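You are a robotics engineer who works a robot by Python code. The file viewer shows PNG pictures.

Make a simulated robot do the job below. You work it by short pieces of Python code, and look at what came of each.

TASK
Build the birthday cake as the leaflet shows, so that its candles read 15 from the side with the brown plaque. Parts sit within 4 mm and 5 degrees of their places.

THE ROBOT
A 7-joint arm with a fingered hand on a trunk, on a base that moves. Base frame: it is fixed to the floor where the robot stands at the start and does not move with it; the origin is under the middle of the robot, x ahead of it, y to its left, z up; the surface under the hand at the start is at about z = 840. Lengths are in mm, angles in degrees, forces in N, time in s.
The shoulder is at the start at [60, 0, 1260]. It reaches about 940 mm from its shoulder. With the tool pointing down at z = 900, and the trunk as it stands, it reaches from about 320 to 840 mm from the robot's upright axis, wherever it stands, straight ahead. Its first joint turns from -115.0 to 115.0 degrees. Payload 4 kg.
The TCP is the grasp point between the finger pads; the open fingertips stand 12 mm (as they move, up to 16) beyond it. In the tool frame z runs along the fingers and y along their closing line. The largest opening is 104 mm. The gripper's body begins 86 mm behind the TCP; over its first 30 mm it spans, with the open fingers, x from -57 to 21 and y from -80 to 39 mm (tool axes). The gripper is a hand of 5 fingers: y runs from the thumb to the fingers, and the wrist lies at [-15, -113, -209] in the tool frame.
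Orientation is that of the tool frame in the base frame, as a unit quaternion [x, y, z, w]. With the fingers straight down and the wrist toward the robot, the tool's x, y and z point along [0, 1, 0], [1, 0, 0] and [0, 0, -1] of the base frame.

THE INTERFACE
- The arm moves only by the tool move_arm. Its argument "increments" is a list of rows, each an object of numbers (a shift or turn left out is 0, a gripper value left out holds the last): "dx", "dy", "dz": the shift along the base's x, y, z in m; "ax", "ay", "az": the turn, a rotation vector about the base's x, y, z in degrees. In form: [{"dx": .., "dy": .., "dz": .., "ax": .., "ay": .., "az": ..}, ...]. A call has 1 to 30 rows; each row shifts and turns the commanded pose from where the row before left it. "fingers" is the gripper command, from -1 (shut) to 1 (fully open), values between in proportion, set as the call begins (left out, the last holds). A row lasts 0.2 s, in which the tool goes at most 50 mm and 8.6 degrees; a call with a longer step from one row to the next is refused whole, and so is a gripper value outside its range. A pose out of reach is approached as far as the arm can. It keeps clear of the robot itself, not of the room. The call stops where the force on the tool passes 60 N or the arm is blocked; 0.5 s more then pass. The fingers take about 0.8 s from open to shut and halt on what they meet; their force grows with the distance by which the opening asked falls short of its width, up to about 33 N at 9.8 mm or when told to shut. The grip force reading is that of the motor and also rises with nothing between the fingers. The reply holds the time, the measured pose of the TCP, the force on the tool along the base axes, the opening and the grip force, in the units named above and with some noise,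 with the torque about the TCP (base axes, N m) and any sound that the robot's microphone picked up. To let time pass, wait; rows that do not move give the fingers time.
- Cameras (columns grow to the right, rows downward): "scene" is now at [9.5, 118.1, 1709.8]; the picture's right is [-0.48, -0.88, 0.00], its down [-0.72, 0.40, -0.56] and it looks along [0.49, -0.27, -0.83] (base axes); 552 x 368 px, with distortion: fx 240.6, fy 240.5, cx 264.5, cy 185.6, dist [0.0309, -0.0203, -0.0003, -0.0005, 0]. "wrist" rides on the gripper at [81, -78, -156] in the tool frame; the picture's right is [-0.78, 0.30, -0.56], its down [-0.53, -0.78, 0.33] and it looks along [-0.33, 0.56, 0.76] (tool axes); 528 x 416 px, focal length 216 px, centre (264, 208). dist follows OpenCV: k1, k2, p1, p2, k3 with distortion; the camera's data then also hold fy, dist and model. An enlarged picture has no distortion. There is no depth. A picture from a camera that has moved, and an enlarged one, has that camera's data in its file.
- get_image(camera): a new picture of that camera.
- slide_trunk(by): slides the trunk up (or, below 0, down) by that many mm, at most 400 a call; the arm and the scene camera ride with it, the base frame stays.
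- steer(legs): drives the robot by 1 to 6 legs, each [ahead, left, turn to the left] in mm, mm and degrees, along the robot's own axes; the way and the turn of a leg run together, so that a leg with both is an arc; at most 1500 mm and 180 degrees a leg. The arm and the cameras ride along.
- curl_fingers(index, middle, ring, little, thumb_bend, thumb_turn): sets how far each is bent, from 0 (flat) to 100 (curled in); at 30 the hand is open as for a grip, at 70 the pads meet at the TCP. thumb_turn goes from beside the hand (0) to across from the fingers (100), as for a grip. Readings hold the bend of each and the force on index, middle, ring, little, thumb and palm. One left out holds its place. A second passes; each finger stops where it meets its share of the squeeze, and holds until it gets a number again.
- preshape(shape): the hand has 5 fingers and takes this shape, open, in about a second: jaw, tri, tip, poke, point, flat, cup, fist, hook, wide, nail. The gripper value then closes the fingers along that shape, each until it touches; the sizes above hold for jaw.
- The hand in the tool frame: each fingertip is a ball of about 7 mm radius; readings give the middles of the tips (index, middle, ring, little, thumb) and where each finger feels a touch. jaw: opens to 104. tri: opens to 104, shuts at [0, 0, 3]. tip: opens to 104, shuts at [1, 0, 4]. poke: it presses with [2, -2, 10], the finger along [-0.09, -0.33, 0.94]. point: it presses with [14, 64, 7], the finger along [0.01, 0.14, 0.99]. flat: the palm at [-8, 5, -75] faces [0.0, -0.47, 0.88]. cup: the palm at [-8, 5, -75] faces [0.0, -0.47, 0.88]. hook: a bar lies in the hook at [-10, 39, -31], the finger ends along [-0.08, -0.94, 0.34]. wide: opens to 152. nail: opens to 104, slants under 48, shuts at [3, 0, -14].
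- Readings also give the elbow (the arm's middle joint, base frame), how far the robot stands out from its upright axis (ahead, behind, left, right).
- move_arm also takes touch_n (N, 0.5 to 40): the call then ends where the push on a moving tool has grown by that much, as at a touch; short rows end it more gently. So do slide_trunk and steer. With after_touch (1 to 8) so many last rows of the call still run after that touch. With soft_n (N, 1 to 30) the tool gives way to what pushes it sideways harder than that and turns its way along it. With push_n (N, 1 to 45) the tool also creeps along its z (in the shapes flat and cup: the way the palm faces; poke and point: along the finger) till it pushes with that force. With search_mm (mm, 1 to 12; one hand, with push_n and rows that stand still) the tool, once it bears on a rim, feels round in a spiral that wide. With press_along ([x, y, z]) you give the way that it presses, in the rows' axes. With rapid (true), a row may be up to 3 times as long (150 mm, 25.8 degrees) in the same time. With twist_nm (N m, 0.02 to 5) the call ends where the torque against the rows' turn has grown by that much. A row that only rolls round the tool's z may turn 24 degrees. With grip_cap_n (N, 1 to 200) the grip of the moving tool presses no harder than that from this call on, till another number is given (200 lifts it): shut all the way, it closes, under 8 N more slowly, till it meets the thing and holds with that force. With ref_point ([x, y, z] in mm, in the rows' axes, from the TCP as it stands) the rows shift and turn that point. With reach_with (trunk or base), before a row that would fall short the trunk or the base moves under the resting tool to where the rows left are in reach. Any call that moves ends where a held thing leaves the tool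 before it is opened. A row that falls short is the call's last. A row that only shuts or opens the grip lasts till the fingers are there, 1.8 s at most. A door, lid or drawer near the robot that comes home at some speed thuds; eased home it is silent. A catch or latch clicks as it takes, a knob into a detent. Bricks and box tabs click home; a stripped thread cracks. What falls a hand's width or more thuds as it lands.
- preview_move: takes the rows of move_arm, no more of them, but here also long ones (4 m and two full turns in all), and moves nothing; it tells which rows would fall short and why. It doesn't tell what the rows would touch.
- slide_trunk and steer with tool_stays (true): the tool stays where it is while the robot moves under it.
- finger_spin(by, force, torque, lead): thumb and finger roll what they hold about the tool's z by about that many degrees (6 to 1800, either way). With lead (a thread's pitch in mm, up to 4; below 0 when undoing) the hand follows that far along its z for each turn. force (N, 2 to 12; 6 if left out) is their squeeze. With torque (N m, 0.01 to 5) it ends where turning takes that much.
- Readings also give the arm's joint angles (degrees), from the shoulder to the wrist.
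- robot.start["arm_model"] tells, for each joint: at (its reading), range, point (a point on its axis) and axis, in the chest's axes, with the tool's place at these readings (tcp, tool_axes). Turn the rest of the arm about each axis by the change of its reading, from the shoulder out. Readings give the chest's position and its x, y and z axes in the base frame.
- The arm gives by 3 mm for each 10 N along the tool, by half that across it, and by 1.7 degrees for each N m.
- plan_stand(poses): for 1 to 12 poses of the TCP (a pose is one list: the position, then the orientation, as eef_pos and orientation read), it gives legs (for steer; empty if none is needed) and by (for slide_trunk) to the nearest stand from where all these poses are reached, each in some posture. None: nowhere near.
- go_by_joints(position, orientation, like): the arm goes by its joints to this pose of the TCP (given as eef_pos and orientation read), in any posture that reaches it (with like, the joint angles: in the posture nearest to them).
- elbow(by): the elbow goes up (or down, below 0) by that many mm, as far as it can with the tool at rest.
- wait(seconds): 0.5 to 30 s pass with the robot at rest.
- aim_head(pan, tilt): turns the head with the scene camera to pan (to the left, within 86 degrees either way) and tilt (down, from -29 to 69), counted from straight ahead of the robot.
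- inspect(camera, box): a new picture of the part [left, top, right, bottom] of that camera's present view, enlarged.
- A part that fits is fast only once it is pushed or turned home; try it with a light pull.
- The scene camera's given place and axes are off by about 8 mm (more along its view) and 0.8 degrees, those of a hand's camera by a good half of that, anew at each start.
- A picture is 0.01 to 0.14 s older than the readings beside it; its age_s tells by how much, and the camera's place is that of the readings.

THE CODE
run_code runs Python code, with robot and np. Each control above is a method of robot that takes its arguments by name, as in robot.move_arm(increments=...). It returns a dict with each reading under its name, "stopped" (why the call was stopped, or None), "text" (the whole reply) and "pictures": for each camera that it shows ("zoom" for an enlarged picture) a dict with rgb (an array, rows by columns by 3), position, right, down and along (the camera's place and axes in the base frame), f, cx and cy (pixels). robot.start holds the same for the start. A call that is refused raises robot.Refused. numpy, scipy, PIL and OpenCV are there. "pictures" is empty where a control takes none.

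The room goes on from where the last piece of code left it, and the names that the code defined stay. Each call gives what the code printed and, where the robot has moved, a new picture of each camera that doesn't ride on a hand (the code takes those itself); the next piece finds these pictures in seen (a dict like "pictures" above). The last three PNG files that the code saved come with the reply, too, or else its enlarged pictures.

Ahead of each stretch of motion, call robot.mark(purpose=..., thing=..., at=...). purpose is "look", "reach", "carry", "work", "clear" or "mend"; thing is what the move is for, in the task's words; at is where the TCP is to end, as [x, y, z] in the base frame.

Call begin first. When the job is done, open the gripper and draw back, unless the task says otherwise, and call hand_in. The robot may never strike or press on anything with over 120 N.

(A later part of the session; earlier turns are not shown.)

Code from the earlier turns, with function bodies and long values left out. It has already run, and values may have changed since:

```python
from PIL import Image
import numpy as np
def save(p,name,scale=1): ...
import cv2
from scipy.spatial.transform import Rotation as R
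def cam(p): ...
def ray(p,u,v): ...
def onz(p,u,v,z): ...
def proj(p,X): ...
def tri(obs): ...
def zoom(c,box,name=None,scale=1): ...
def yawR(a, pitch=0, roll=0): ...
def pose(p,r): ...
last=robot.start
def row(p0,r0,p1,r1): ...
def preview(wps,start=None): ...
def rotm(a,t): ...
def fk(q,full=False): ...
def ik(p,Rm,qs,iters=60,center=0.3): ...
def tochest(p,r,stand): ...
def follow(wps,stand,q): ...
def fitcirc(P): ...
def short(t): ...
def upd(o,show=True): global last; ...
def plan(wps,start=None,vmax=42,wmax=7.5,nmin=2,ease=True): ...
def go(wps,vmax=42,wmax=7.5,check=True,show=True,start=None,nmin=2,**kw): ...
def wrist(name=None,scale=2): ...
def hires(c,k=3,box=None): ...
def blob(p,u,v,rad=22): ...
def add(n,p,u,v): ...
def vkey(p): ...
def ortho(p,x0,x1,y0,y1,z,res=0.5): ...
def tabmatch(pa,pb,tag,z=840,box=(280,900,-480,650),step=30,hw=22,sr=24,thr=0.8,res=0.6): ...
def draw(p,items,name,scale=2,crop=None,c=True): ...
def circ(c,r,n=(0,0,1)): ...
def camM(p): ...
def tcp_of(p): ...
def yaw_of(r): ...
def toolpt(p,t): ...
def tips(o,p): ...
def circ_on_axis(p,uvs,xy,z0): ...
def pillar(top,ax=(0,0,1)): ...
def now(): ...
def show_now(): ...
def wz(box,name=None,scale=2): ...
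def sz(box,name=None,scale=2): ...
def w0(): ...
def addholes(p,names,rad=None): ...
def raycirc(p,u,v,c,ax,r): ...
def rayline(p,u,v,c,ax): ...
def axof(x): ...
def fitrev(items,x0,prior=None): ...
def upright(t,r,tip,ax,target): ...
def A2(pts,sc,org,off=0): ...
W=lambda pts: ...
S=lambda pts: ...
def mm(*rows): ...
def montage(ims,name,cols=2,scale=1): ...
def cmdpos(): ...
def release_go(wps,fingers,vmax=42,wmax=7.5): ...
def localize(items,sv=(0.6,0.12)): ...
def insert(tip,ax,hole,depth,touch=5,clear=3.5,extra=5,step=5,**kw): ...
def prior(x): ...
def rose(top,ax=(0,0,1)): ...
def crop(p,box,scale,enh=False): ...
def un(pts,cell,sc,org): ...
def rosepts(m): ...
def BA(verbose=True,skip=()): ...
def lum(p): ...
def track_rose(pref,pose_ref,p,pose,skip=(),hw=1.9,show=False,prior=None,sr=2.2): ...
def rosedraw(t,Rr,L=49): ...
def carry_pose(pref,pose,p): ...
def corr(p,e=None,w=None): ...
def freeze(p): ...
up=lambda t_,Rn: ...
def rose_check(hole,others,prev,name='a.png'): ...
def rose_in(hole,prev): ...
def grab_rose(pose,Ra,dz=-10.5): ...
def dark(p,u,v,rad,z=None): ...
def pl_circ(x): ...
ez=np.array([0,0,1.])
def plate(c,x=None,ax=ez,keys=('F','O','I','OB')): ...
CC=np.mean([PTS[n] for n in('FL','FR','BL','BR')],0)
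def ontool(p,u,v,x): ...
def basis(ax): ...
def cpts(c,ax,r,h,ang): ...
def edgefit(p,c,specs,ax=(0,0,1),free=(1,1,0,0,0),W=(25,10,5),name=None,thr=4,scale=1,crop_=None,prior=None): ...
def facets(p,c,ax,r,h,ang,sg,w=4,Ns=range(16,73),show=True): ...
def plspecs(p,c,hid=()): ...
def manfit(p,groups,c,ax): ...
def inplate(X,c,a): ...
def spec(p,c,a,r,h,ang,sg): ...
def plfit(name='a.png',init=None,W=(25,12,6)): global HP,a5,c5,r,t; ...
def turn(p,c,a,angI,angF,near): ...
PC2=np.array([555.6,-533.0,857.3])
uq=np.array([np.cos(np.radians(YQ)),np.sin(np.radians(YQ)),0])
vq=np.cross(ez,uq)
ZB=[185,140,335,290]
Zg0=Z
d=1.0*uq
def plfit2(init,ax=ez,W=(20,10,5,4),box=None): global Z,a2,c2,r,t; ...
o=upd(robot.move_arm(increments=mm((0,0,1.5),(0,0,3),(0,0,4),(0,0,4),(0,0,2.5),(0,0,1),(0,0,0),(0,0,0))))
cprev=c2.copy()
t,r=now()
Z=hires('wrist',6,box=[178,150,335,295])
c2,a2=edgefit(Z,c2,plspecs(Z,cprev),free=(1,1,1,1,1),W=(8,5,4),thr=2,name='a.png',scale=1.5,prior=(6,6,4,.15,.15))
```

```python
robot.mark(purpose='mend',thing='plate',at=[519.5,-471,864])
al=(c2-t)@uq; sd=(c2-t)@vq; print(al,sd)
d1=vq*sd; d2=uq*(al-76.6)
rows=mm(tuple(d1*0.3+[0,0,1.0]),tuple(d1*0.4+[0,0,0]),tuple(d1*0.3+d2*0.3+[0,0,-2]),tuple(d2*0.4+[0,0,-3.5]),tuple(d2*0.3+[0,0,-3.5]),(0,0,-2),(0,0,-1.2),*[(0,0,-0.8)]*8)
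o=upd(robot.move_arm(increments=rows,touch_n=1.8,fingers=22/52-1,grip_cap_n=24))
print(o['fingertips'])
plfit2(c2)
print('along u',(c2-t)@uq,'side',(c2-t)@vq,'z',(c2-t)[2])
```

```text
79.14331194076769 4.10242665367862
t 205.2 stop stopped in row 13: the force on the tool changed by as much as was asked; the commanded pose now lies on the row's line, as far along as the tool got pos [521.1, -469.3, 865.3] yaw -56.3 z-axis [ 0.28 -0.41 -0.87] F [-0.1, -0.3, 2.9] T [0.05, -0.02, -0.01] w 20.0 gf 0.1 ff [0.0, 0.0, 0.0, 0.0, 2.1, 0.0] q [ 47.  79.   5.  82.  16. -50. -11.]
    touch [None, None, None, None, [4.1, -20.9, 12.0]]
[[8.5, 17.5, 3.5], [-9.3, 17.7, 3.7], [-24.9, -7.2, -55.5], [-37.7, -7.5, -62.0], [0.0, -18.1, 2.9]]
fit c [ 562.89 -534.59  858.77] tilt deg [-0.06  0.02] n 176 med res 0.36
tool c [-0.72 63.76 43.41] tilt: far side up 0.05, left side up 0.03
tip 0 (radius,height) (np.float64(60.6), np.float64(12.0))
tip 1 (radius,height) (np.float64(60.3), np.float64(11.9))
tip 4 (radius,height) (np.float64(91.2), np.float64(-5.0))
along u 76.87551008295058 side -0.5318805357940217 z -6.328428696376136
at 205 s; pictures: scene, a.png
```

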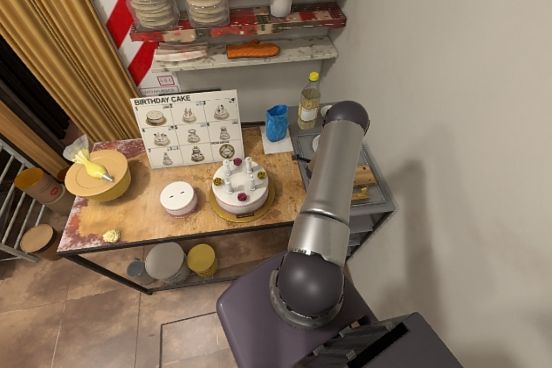

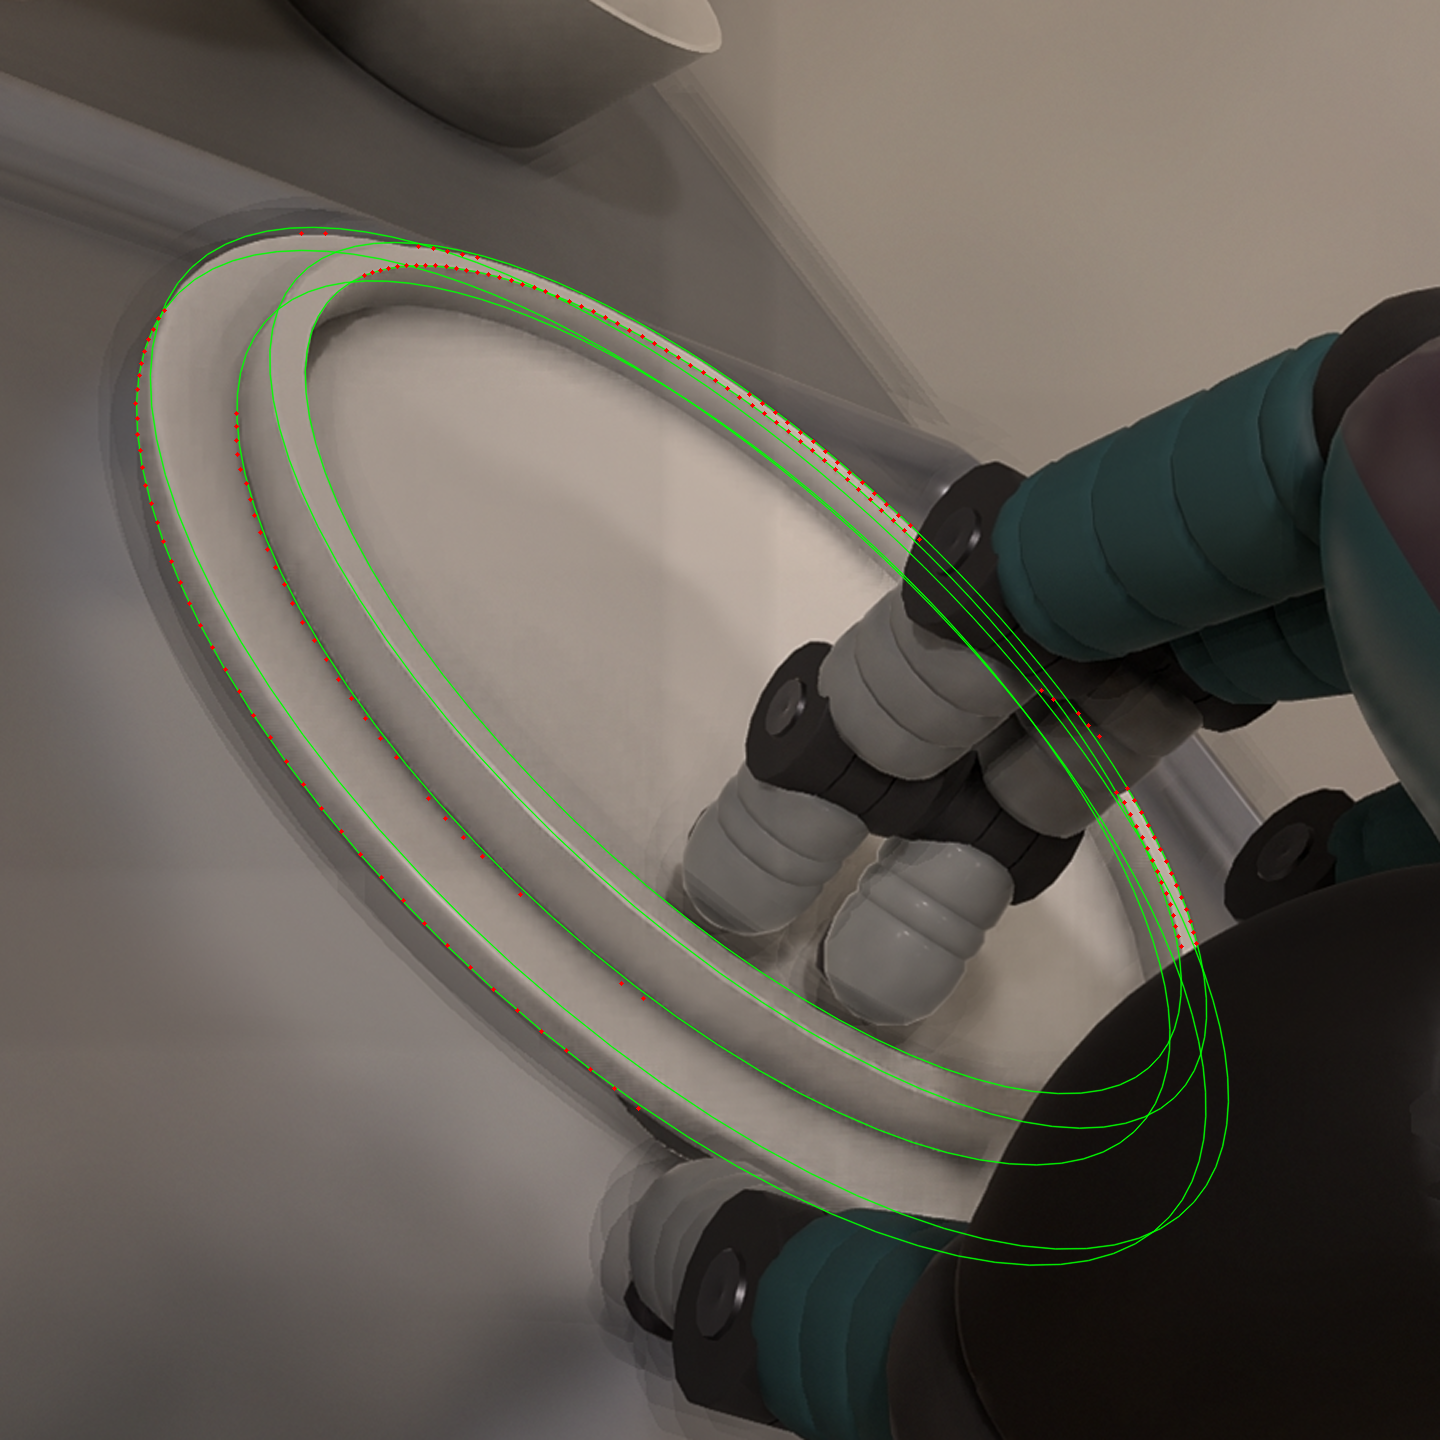

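```python
d=1.6*uq
o=upd(robot.move_arm(increments=mm(tuple(d*0.5+[0,0,-0.7]),tuple(d*0.5+[0,0,-0.8])),fingers=18/52-1,grip_cap_n=18))
print(o['fingertips'])
o=upd(robot.move_arm(increments=[dict()],fingers=5/52-1))
print(o['fingertips'],o['mean force'],'T.v',np.dot(o['ft_torque'],vq))
plfit2(c2)
```

```text
t 206.2 stop None pos [520.6, -470.6, 863.4] yaw -56.3 z-axis [ 0.28 -0.41 -0.87] F [-1.1, -1.1, 1.1] T [-0.02, 0.0, -0.03] w 19.4 gf 0.0 ff [0.0, 0.1, 0.1, 0.1, 1.0, 0.2] q [ 47.  80.   5.  82.  16. -50. -11.]
    touch [None, None, None, None, [4.0, -20.8, 12.2]]
[[8.8, 16.0, 3.6], [-8.7, 16.1, 4.1], [-24.9, -7.2, -55.5], [-36.7, -8.2, -61.1], [0.3, -16.7, 2.5]]
t 207.7 stop None pos [520.2, -470.3, 863.8] yaw -56.5 z-axis [ 0.27 -0.41 -0.87] F [-0.1, -0.5, 1.4] T [0.04, 0.04, 0.01] w 11.2 gf 17.6 ff [9.3, 10.6, 0.0, 0.1, 16.8, 0.1] q [ 47.  80.   5.  82.  16. -50. -11.]
    touch [[9.6, 9.5, 2.3], [-9.0, 9.3, 5.7], None, None, [-0.4, -7.8, 5.4]]
[[9.4, 12.9, 4.2], [-8.8, 12.9, 3.7], [-25.1, -7.9, -61.5], [-36.0, -6.6, -67.5], [0.1, -12.1, 2.6]] [0.02, 0.12, 1.31] T.v 0.055445379673031765
fit c [ 562.54 -534.58  858.96] tilt deg [-0.72  0.27] n 178 med res 0.33
tool c [-0.39 64.19 41.37] tilt: far side up 0.62, left side up 0.45
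tip 0 (radius,height) (np.float64(63.6), np.float64(7.8))
tip 1 (radius,height) (np.float64(63.6), np.float64(8.3))
tip 4 (radius,height) (np.float64(85.5), np.float64(-2.8))
at 208 s; pictures: scene, a.png
```

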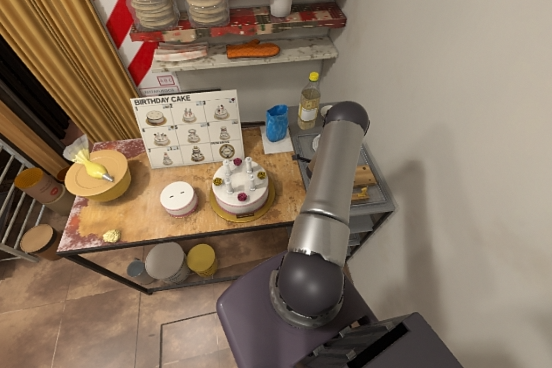

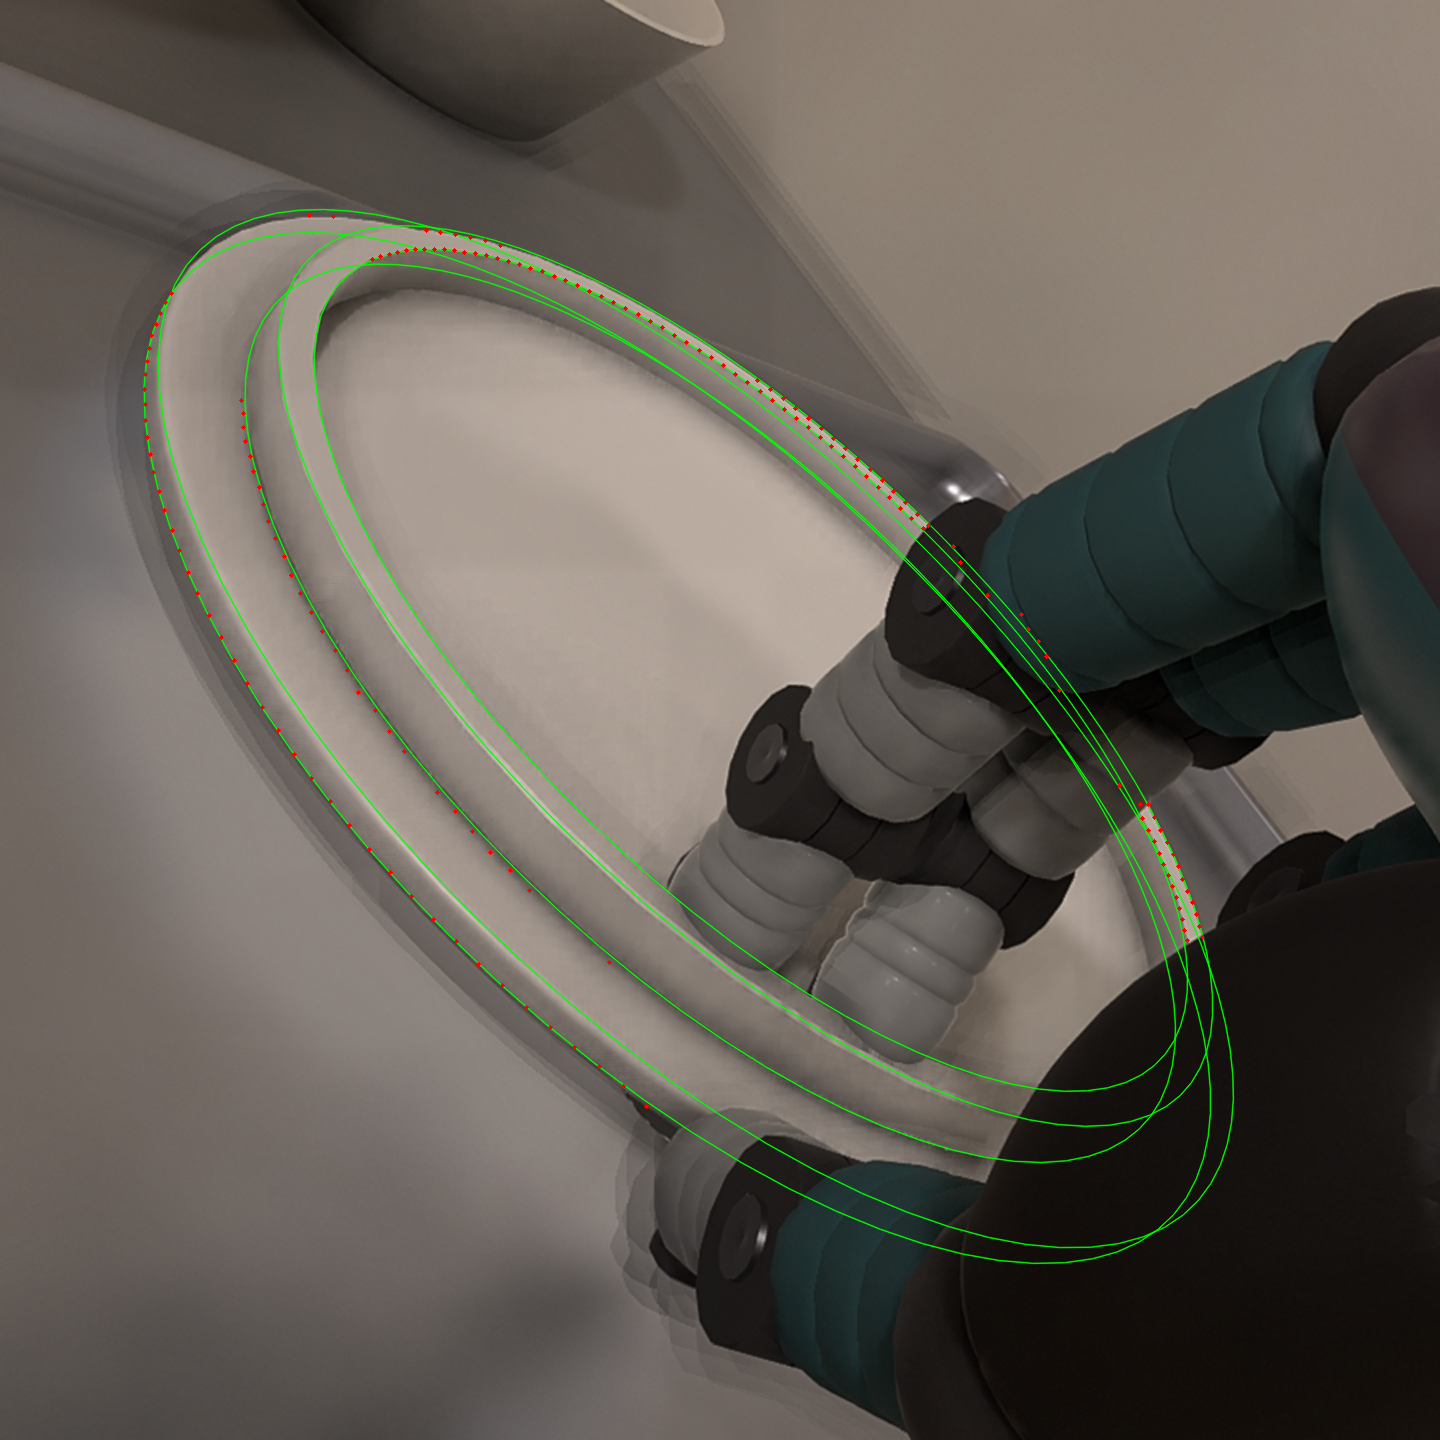

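```python
robot.mark(purpose='carry',thing='plate',at=[520.5,-470.5,870])
o=upd(robot.move_arm(increments=mm((0,0,1.5),(0,0,2.5),(0,0,2),(0,0,0),(0,0,0),(0,0,0))))
print(o['fingertips'],o.get('mean force'),'T.v',np.dot(o['ft_torque'],vq))
t_,r_=now()
plfit2(t_+r_.apply([-0.4,64.2,42.5]),W=(30,15,8,4))
```

```text
t 209.1 stop None pos [521.2, -471.2, 868.6] yaw -56.4 z-axis [ 0.27 -0.41 -0.87] F [-0.3, -0.4, -1.4] T [0.04, 0.02, -0.01] w 10.9 gf 18.5 ff [8.5, 8.8, 0.0, 0.0, 15.6, 0.0] q [ 47.  79.   5.  82.  16. -49. -11.]
    touch [[9.7, 7.8, 2.3], [-8.7, 7.6, 5.1], None, None, [-0.2, -8.6, 4.4]]
[[9.4, 12.9, 4.2], [-9.1, 11.6, 4.1], [-25.6, -5.3, -64.2], [-37.1, -4.7, -70.5], [0.1, -11.5, 1.7]] [0.07, 0.11, -0.82] T.v 0.044388159762166465
fit c [ 562.49 -535.36  868.02] tilt deg [-3.7   1.62] n 175 med res 0.39
tool c [ 0.22 65.72 38.67] tilt: far side up 3.38, left side up 2.18
tip 0 (radius,height) (np.float64(63.3), np.float64(7.5))
tip 1 (radius,height) (np.float64(64.4), np.float64(7.7))
tip 4 (radius,height) (np.float64(85.6), np.float64(-0.6))
at 209 s; pictures: scene, a.png
```

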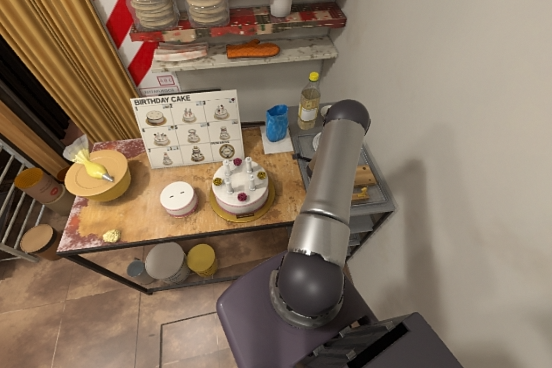

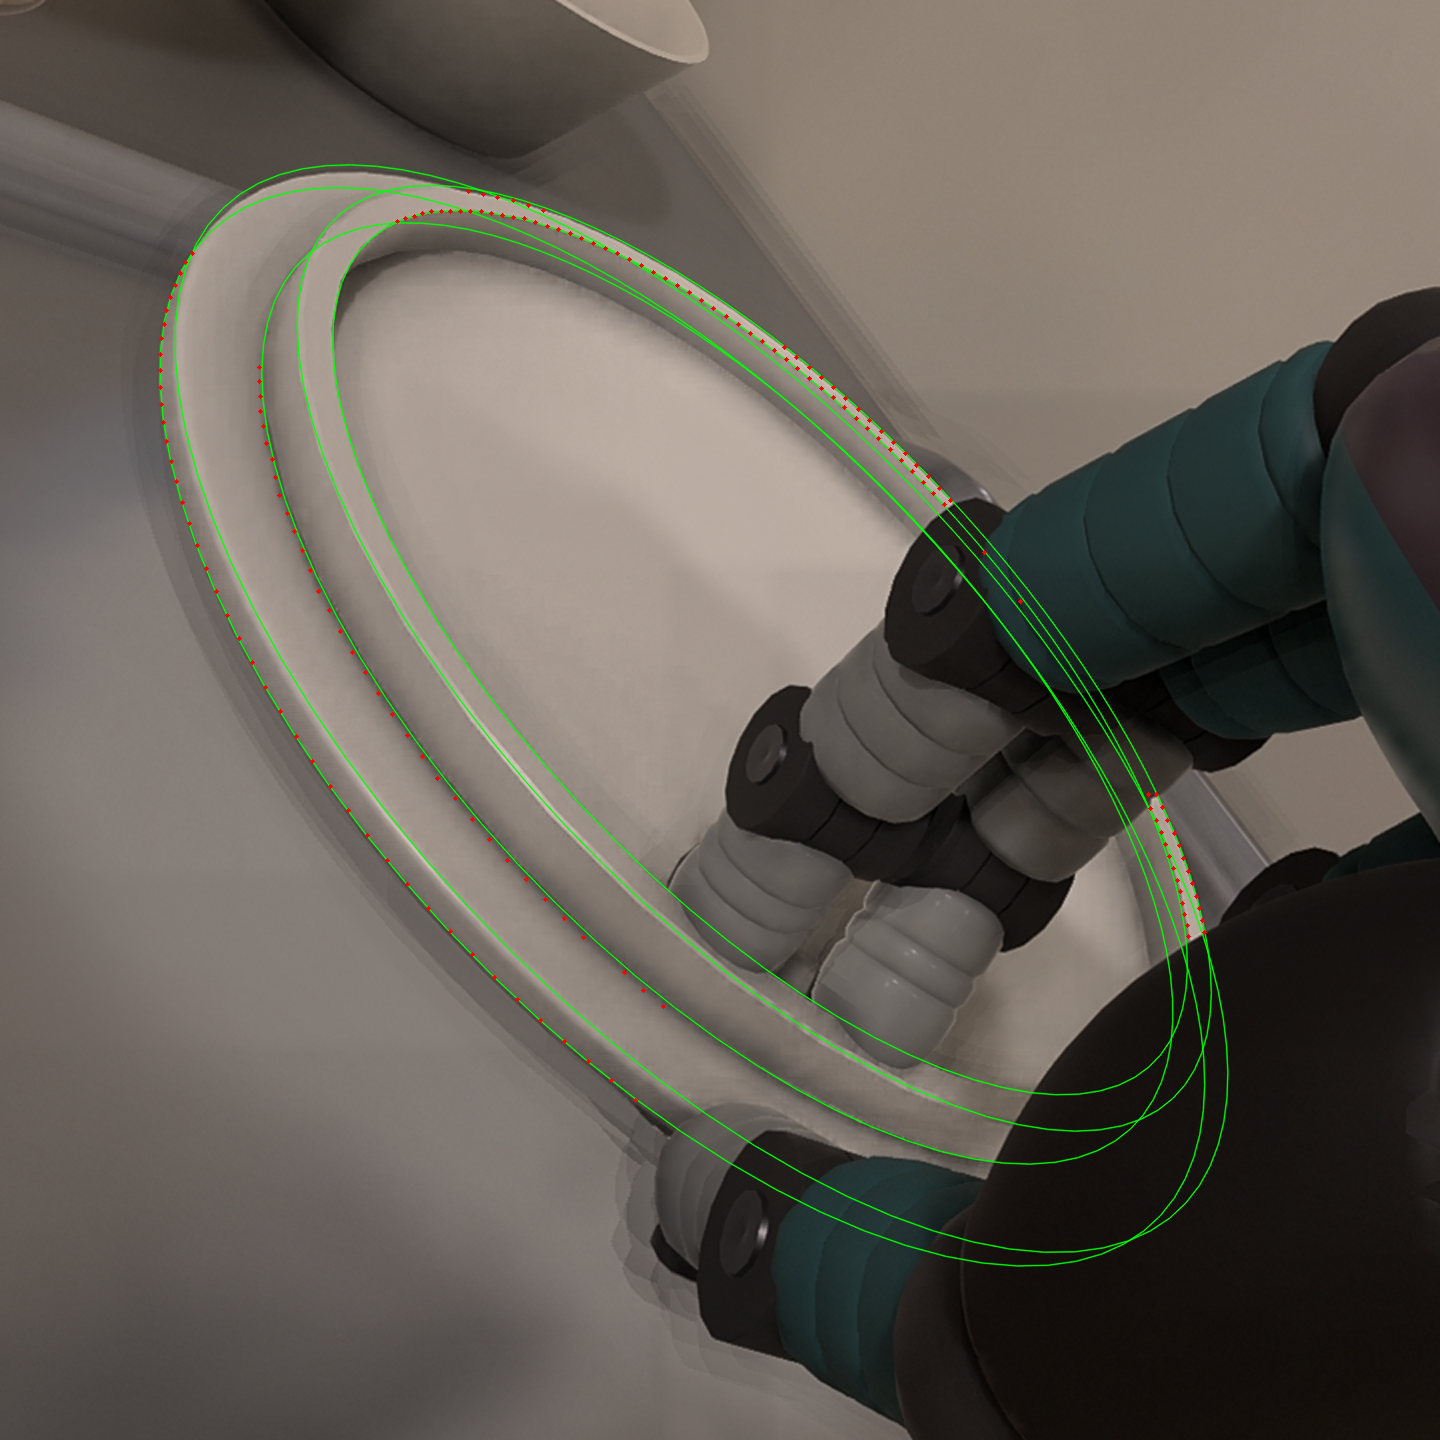

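```python
ct=r.inv().apply(c2-t); at_=r.inv().apply(a2)
o=upd(robot.move_arm(increments=mm((0,0,1.5),(0,0,2.5),(0,0,1),(0,0,0),(0,0,0)),grip_cap_n=12))
print(o['fingertips'],o.get('mean force'),'T.v',np.dot(o['ft_torque'],vq))
t_,r_=now()
plfit2(t_+r_.apply(ct+[0,-1,2]),ax=r_.apply(at_),W=(40,20,10,5,4))
```

```text
t 210.3 stop None pos [521.5, -470.8, 874.5] yaw -56.4 z-axis [ 0.27 -0.41 -0.87] F [0.2, -0.2, -0.9] T [0.08, 0.05, -0.02] w 10.8 gf 12.0 ff [5.9, 5.8, 0.0, 0.1, 11.0, 0.0] q [ 47.  78.   5.  83.  16. -49. -11.]
    touch [[7.6, 8.0, 3.0], [-9.3, 8.2, 3.4], None, None, [-0.1, -7.9, 4.9]]
[[8.4, 13.3, 3.1], [-9.1, 11.6, 4.1], [-25.6, -5.3, -64.2], [-37.1, -4.7, -70.5], [0.1, -12.3, 3.7]] [-0.13, 0.1, -1.11] T.v 0.09430492947976558
fit c [ 561.57 -535.44  871.66] tilt deg [-2.86  1.24] n 177 med res 0.43
tool c [-0.   65.27 39.85] tilt: far side up 2.61, left side up 1.70
tip 0 (radius,height) (np.float64(63.5), np.float64(9.1))
tip 1 (radius,height) (np.float64(64.6), np.float64(8.0))
tip 4 (radius,height) (np.float64(85.5), np.float64(-2.7))
at 210 s; pictures: scene, a.png
```

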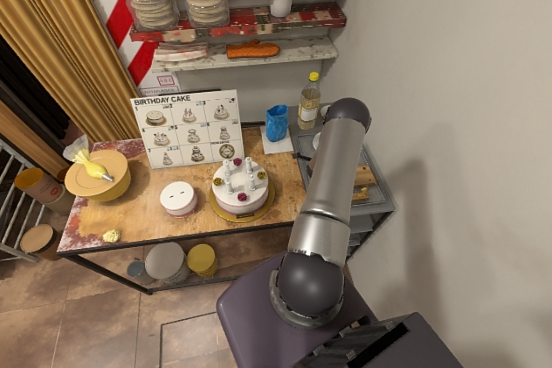

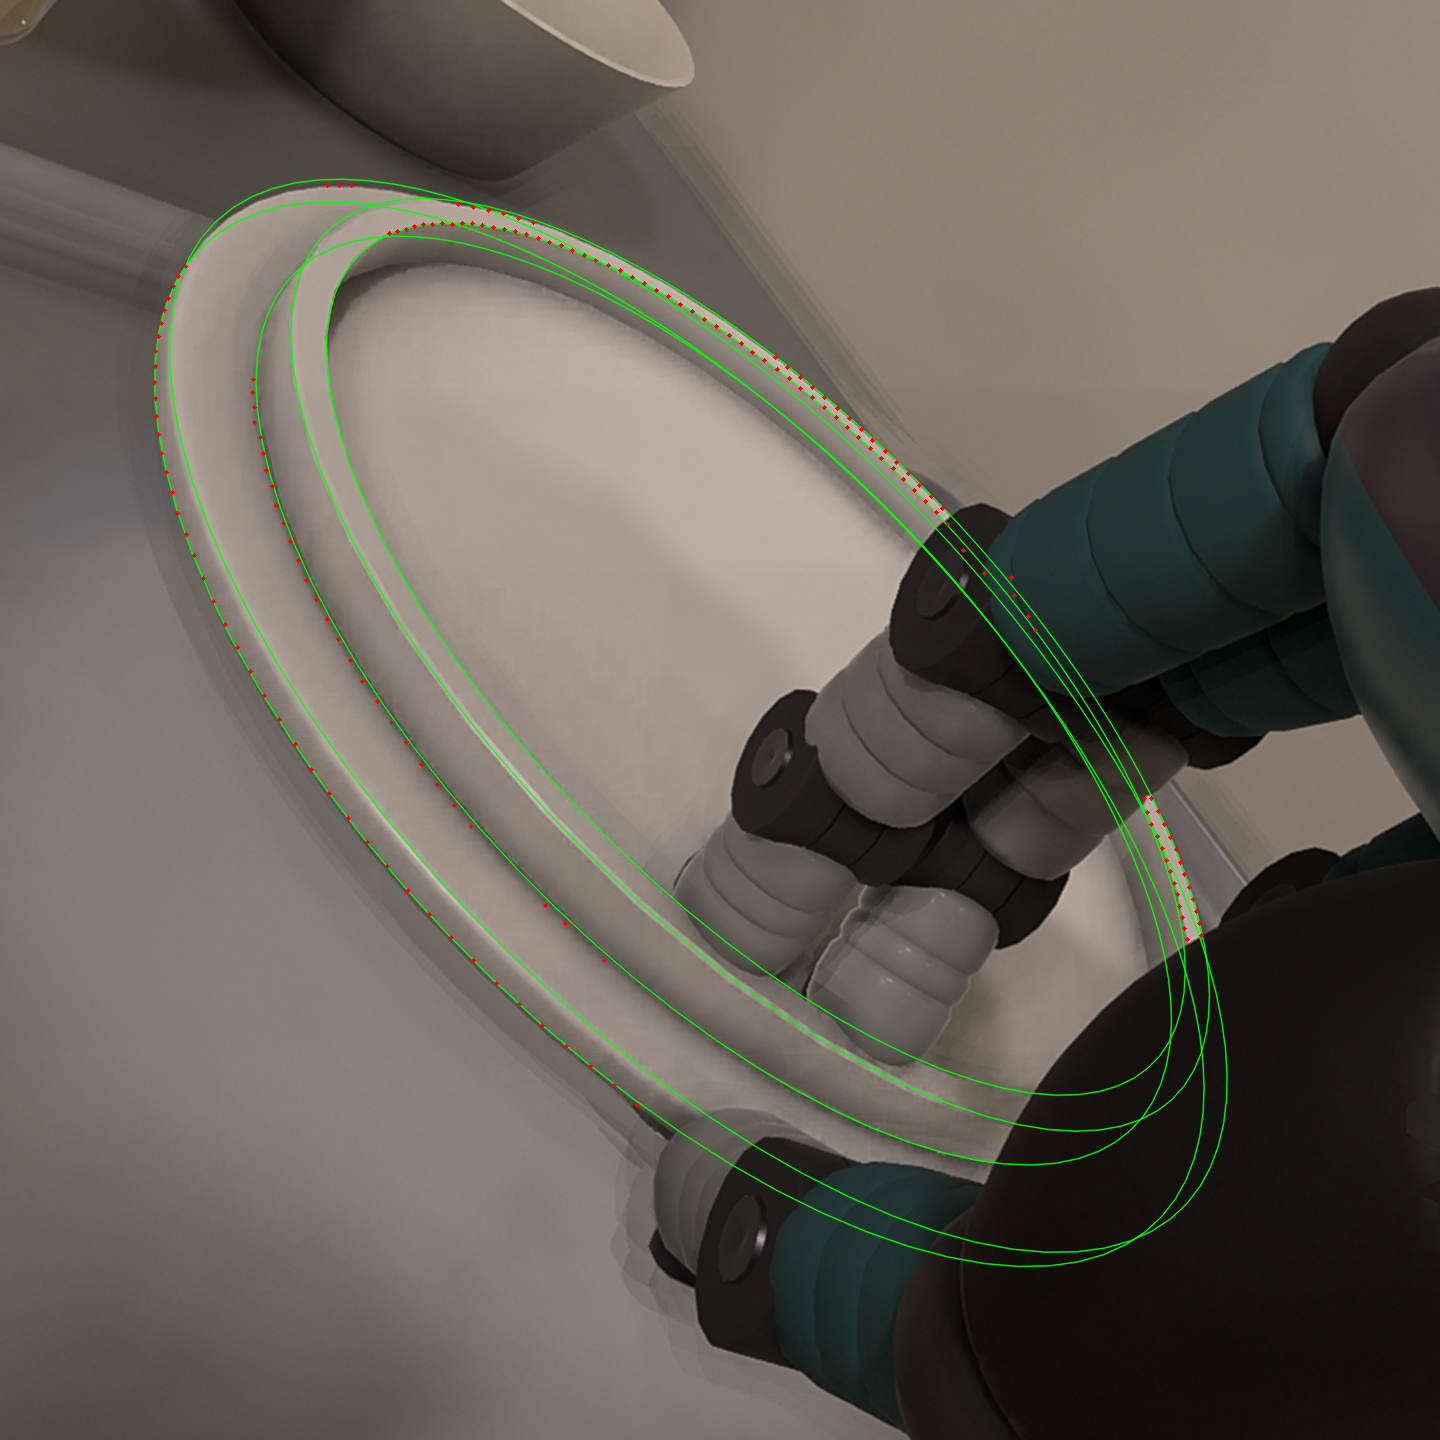

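```python
ct=r.inv().apply(c2-t); at_=r.inv().apply(a2)
o=upd(robot.move_arm(increments=mm((0,0,0.7),(0,0,1.3),(0,0,1.6),(0,0,1.6),(0,0,1.6),(0,0,1.6),(0,0,1.3),(0,0,0.7),(0,0,0),(0,0,0))))
print(o['fingertips'],o.get('mean force'),'T.v',np.dot(o['ft_torque'],vq))
t_,r_=now()
plfit2(t_+r_.apply(ct),ax=r_.apply(at_),W=(30,15,8,5,4))
```

```text
t 212.4 stop None pos [521.7, -470.5, 882.8] yaw -56.4 z-axis [ 0.27 -0.41 -0.87] F [-0.6, 0.4, -0.8] T [0.09, 0.05, 0.0] w 10.7 gf 11.8 ff [5.9, 5.9, 0.1, 0.0, 11.1, 0.0] q [ 47.  76.   5.  84.  16. -49. -11.]
    touch [[9.2, 7.7, 3.2], [-9.5, 8.2, 4.9], None, None, [0.0, -8.1, 5.1]]
[[8.4, 12.4, 4.3], [-8.6, 12.9, 4.4], [-25.6, -5.3, -64.2], [-37.1, -4.7, -70.5], [0.1, -12.3, 3.7]] [-0.32, 0.51, -0.9] T.v 0.10263766444259087
fit c [ 563.9  -534.09  880.92] tilt deg [-2.7   1.76] n 177 med res 0.32
tool c [ 0.41 65.47 39.71] tilt: far side up 2.95, left side up 1.28
tip 0 (radius,height) (np.float64(63.8), np.float64(7.9))
tip 1 (radius,height) (np.float64(63.4), np.float64(8.4))
tip 4 (radius,height) (np.float64(85.7), np.float64(-2.4))
at 212 s; pictures: scene, a.png
```

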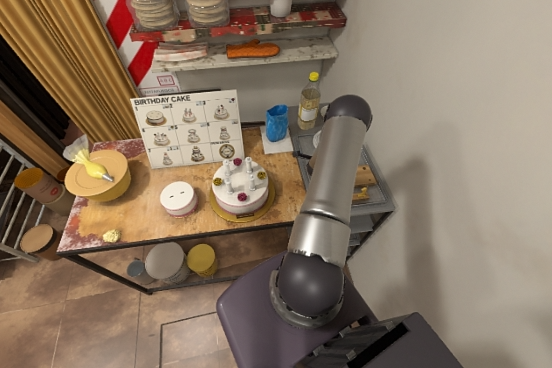

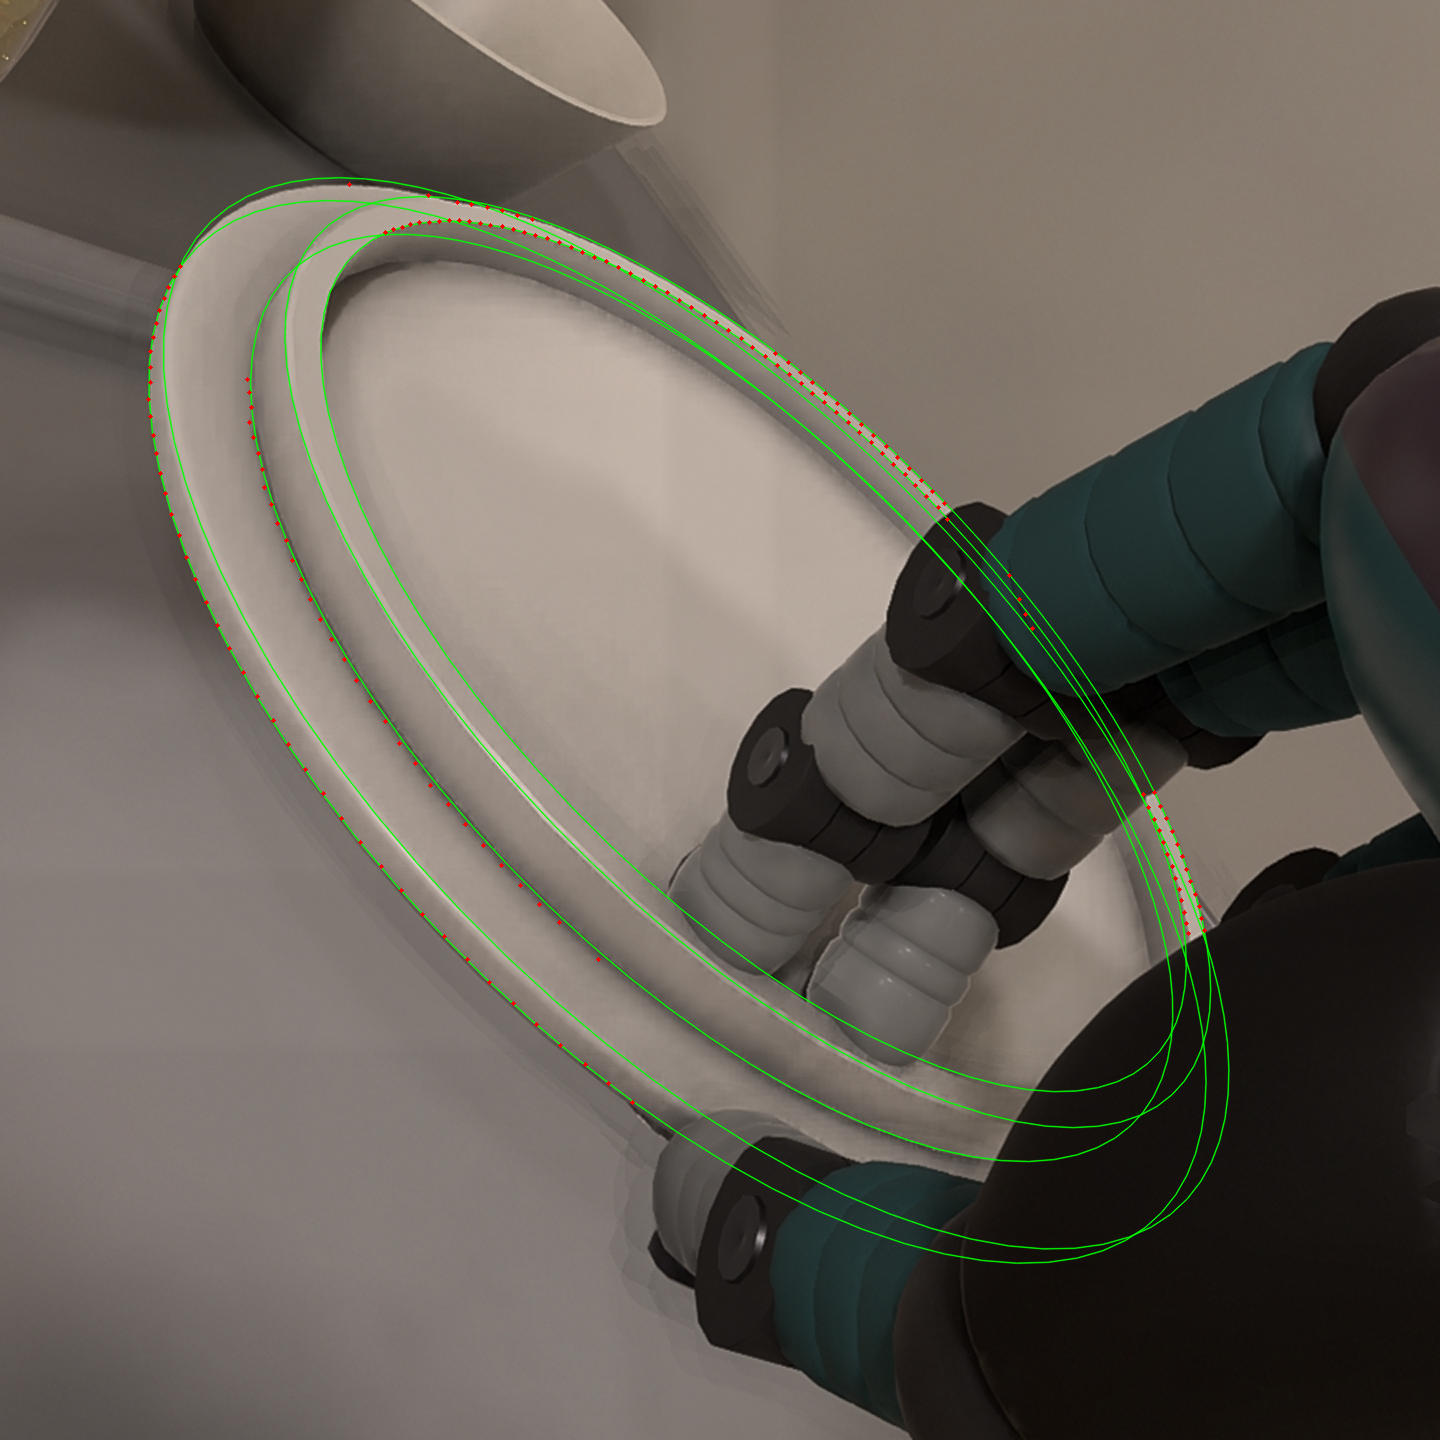

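```python
def turn2(p,c,a,near):
    q=corr(p); az=np.degrees(np.arctan2(*(q['position']-c)[1::-1]))
    res=[]
    for ang in (np.arange(165,275,0.3)+az,):
        zi=facets(p,c,a,67.51,6.64,ang,-1,Ns=[40],show=False)[40]
    zf=facets(p,c,a,81.6,-3.6,np.arange(-100,5,0.25)+az,1,Ns=[64],show=False)[64]
    pi_=np.degrees(np.angle(zi))/40; pf=np.degrees(np.angle(zf))/64
    cand=[(abs((pi_+9*k-pf+2.8125)%5.625-2.8125),pi_+9*k) for k in range(-10,11) if abs(pi_+9*k-near)<13.5]
    cand.sort(); print('amp %.3f %.3f'%(abs(zi),abs(zf)),'pf %.2f'%pf,'candidates',np.round(cand[:3],2).tolist()); return cand[0][1]
print('check on the earlier picture (33.5 expected)'); 
cg,ag=edgefit(Zg0,np.array([555.41,-533.68,858.19]),plspecs(Zg0,PC2),free=(1,1,1,1,1),W=(5,4),thr=2); turn2(Zg0,cg,ag,33.5)
sk=turn2(Z,c2,a2,36)
items=[]
for k in range(4):
    s0=cpts(c2,a2,59.5,-13.5,np.array([sk+90*k]))[0]; items.append((circ(s0,9.3,a2),(255,0,0)))
draw(Z,items,'a.png',scale=3,crop=[250,560,560,800]); Image.fromarray(np.clip(cv2.resize(Z['rgb'][560:800,250:560],None,fx=3,fy=3,interpolation=cv2.INTER_CUBIC)*1.8,0,255).astype(np.uint8)).save('b.png')
```

```text
check on the earlier picture (33.5 expected)
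fit c [ 555.41 -533.6   858.27] tilt deg [ 0.08 -0.03] n 174 med res 0.46
amp 0.080 0.039 pf -0.57 candidates [[0.55, 33.74], [1.7, 42.74], [2.8, 24.74]]
amp 0.068 0.037 pf 2.22 candidates [[0.18, 35.78], [2.07, 26.78], [2.43, 44.78]]
at 212 s; pictures: a.png, b.png
```

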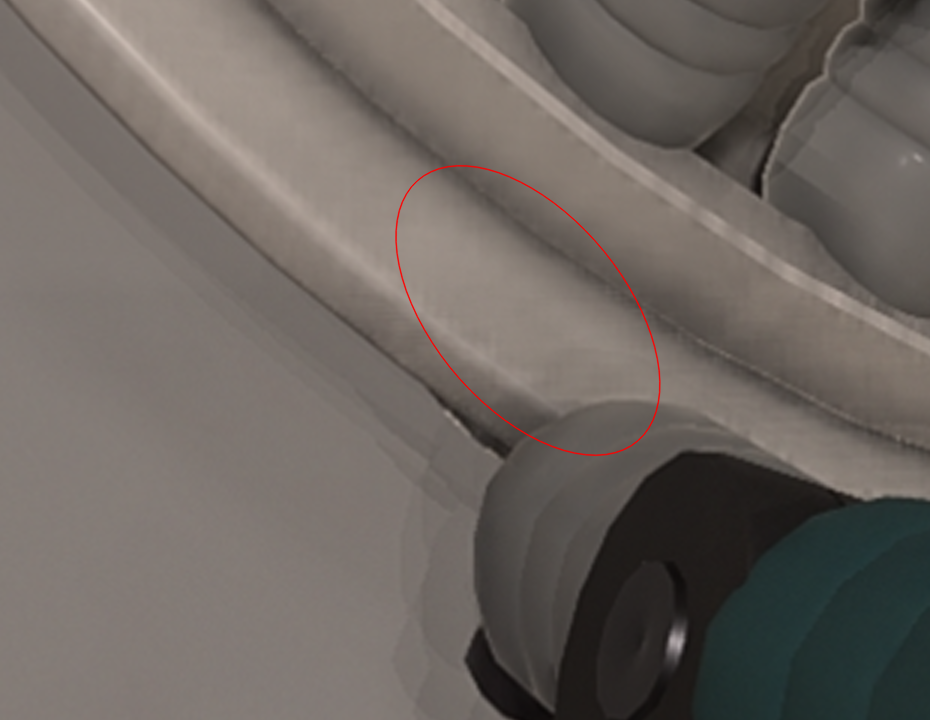

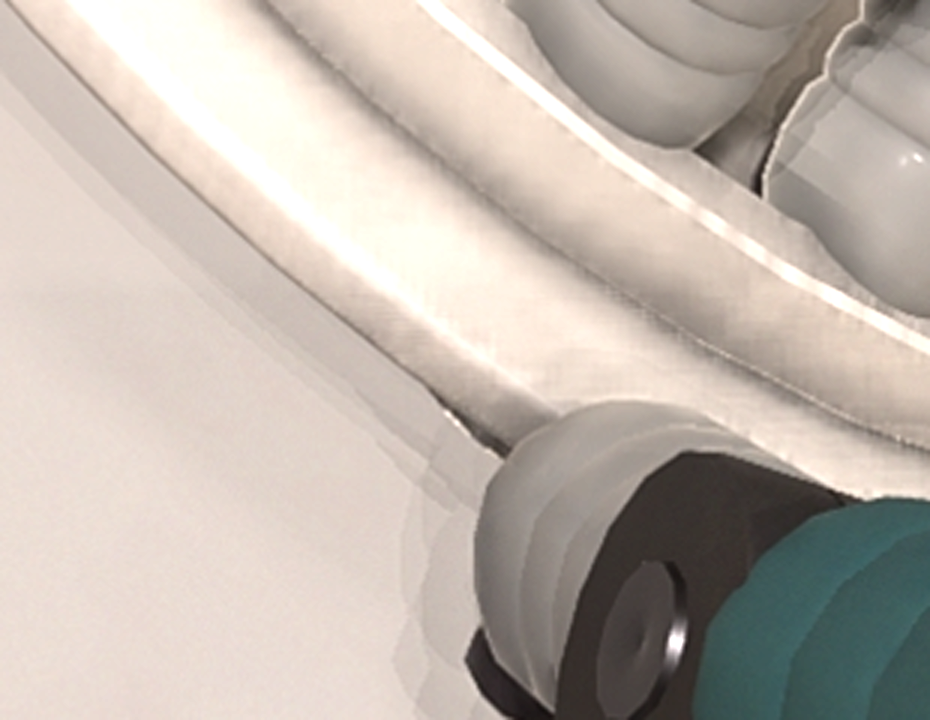

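```python
def plateR(a,sk):
    A,B,N=basis(a); s=np.radians(sk); x=np.cos(s)*A+np.sin(s)*B
    return R.from_matrix(np.stack([x,np.cross(N,x),N],1))
def handfor(cT,skT,t,r,c,a,sk):
    dR=plateR(ez,skT)*plateR(a,sk).inv()
    return np.array(cT,float)+dR.apply(t-c),dR*r
tE,rE=handfor([CC[0],CC[1],1047],25.85,t,r,c2,a2,sk); print(tE,rE.as_matrix().round(3))
c=cmdpos(); print(c,t)
from scipy.spatial.transform import Slerp
sl=Slerp([0,1],R.concatenate([r,rE]))
wps=[(np.array([c[0]-4,c[1]+25,965]),sl(0.15)),(np.array([c[0]-12,c[1]+160,1062]),sl(0.5)),(np.array([tE[0]+3,tE[1]-90,1064]),sl(0.95)),(tE,rE)]
rows=plan(wps,start=(c,r),vmax=24,wmax=3); print(len(rows)); print(short(robot.preview_move(increments=rows)['text']))
robot.mark(purpose='carry',thing='plate',at=[float(tE[0]),float(tE[1]),float(tE[2])-28])
ct=r.inv().apply(c2-t); at_=r.inv().apply(a2); Rin=r.inv()*plateR(a2,sk)
o=go(wps,vmax=24,wmax=3,start=(c,r))
print(o['fingertips'])
t_,r_=now()
plfit2(t_+r_.apply(ct),ax=r_.apply(at_),W=(30,15,8,5,4))
```

```text
[ 501.     12.42 1053.37] [[ 0.92  0.37  0.16]
 [ 0.4  -0.81 -0.41]
 [-0.02  0.45 -0.9 ]]
[ 521.06 -470.59  884.62] [ 521.15 -470.61  883.35]
26
every row is in reach
t 218.8 stop None pos [501.9, 12.3, 1054.0] yaw -65.7 z-axis [ 0.16 -0.42 -0.89] F [0.0, -0.2, -1.4] T [0.05, 0.03, 0.01] w 10.6 gf 12.5 ff [5.8, 5.2, 0.0, 0.1, 11.0, 0.1] q [ -4.  49.  29. 110.  93. -86. -26.]
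    touch [[8.7, 7.7, 2.8], [-10.0, 8.2, 4.1], None, None, [-0.5, -8.1, 4.8]]
[[8.4, 12.4, 4.3], [-9.4, 12.4, 3.9], [-25.6, -5.3, -64.2], [-37.1, -4.7, -70.5], [0.1, -12.3, 3.7]]
fit c [ 531.24  -57.6  1046.48] tilt deg [-1.49 -0.47] n 182 med res 0.34
tool c [ 1.4  65.13 39.44] tilt: far side up 0.43, left side up 1.50
tip 0 (radius,height) (np.float64(63.3), np.float64(7.8))
tip 1 (radius,height) (np.float64(63.9), np.float64(9.1))
tip 4 (radius,height) (np.float64(85.3), np.float64(-2.1))
at 219 s; pictures: scene, a.png
```

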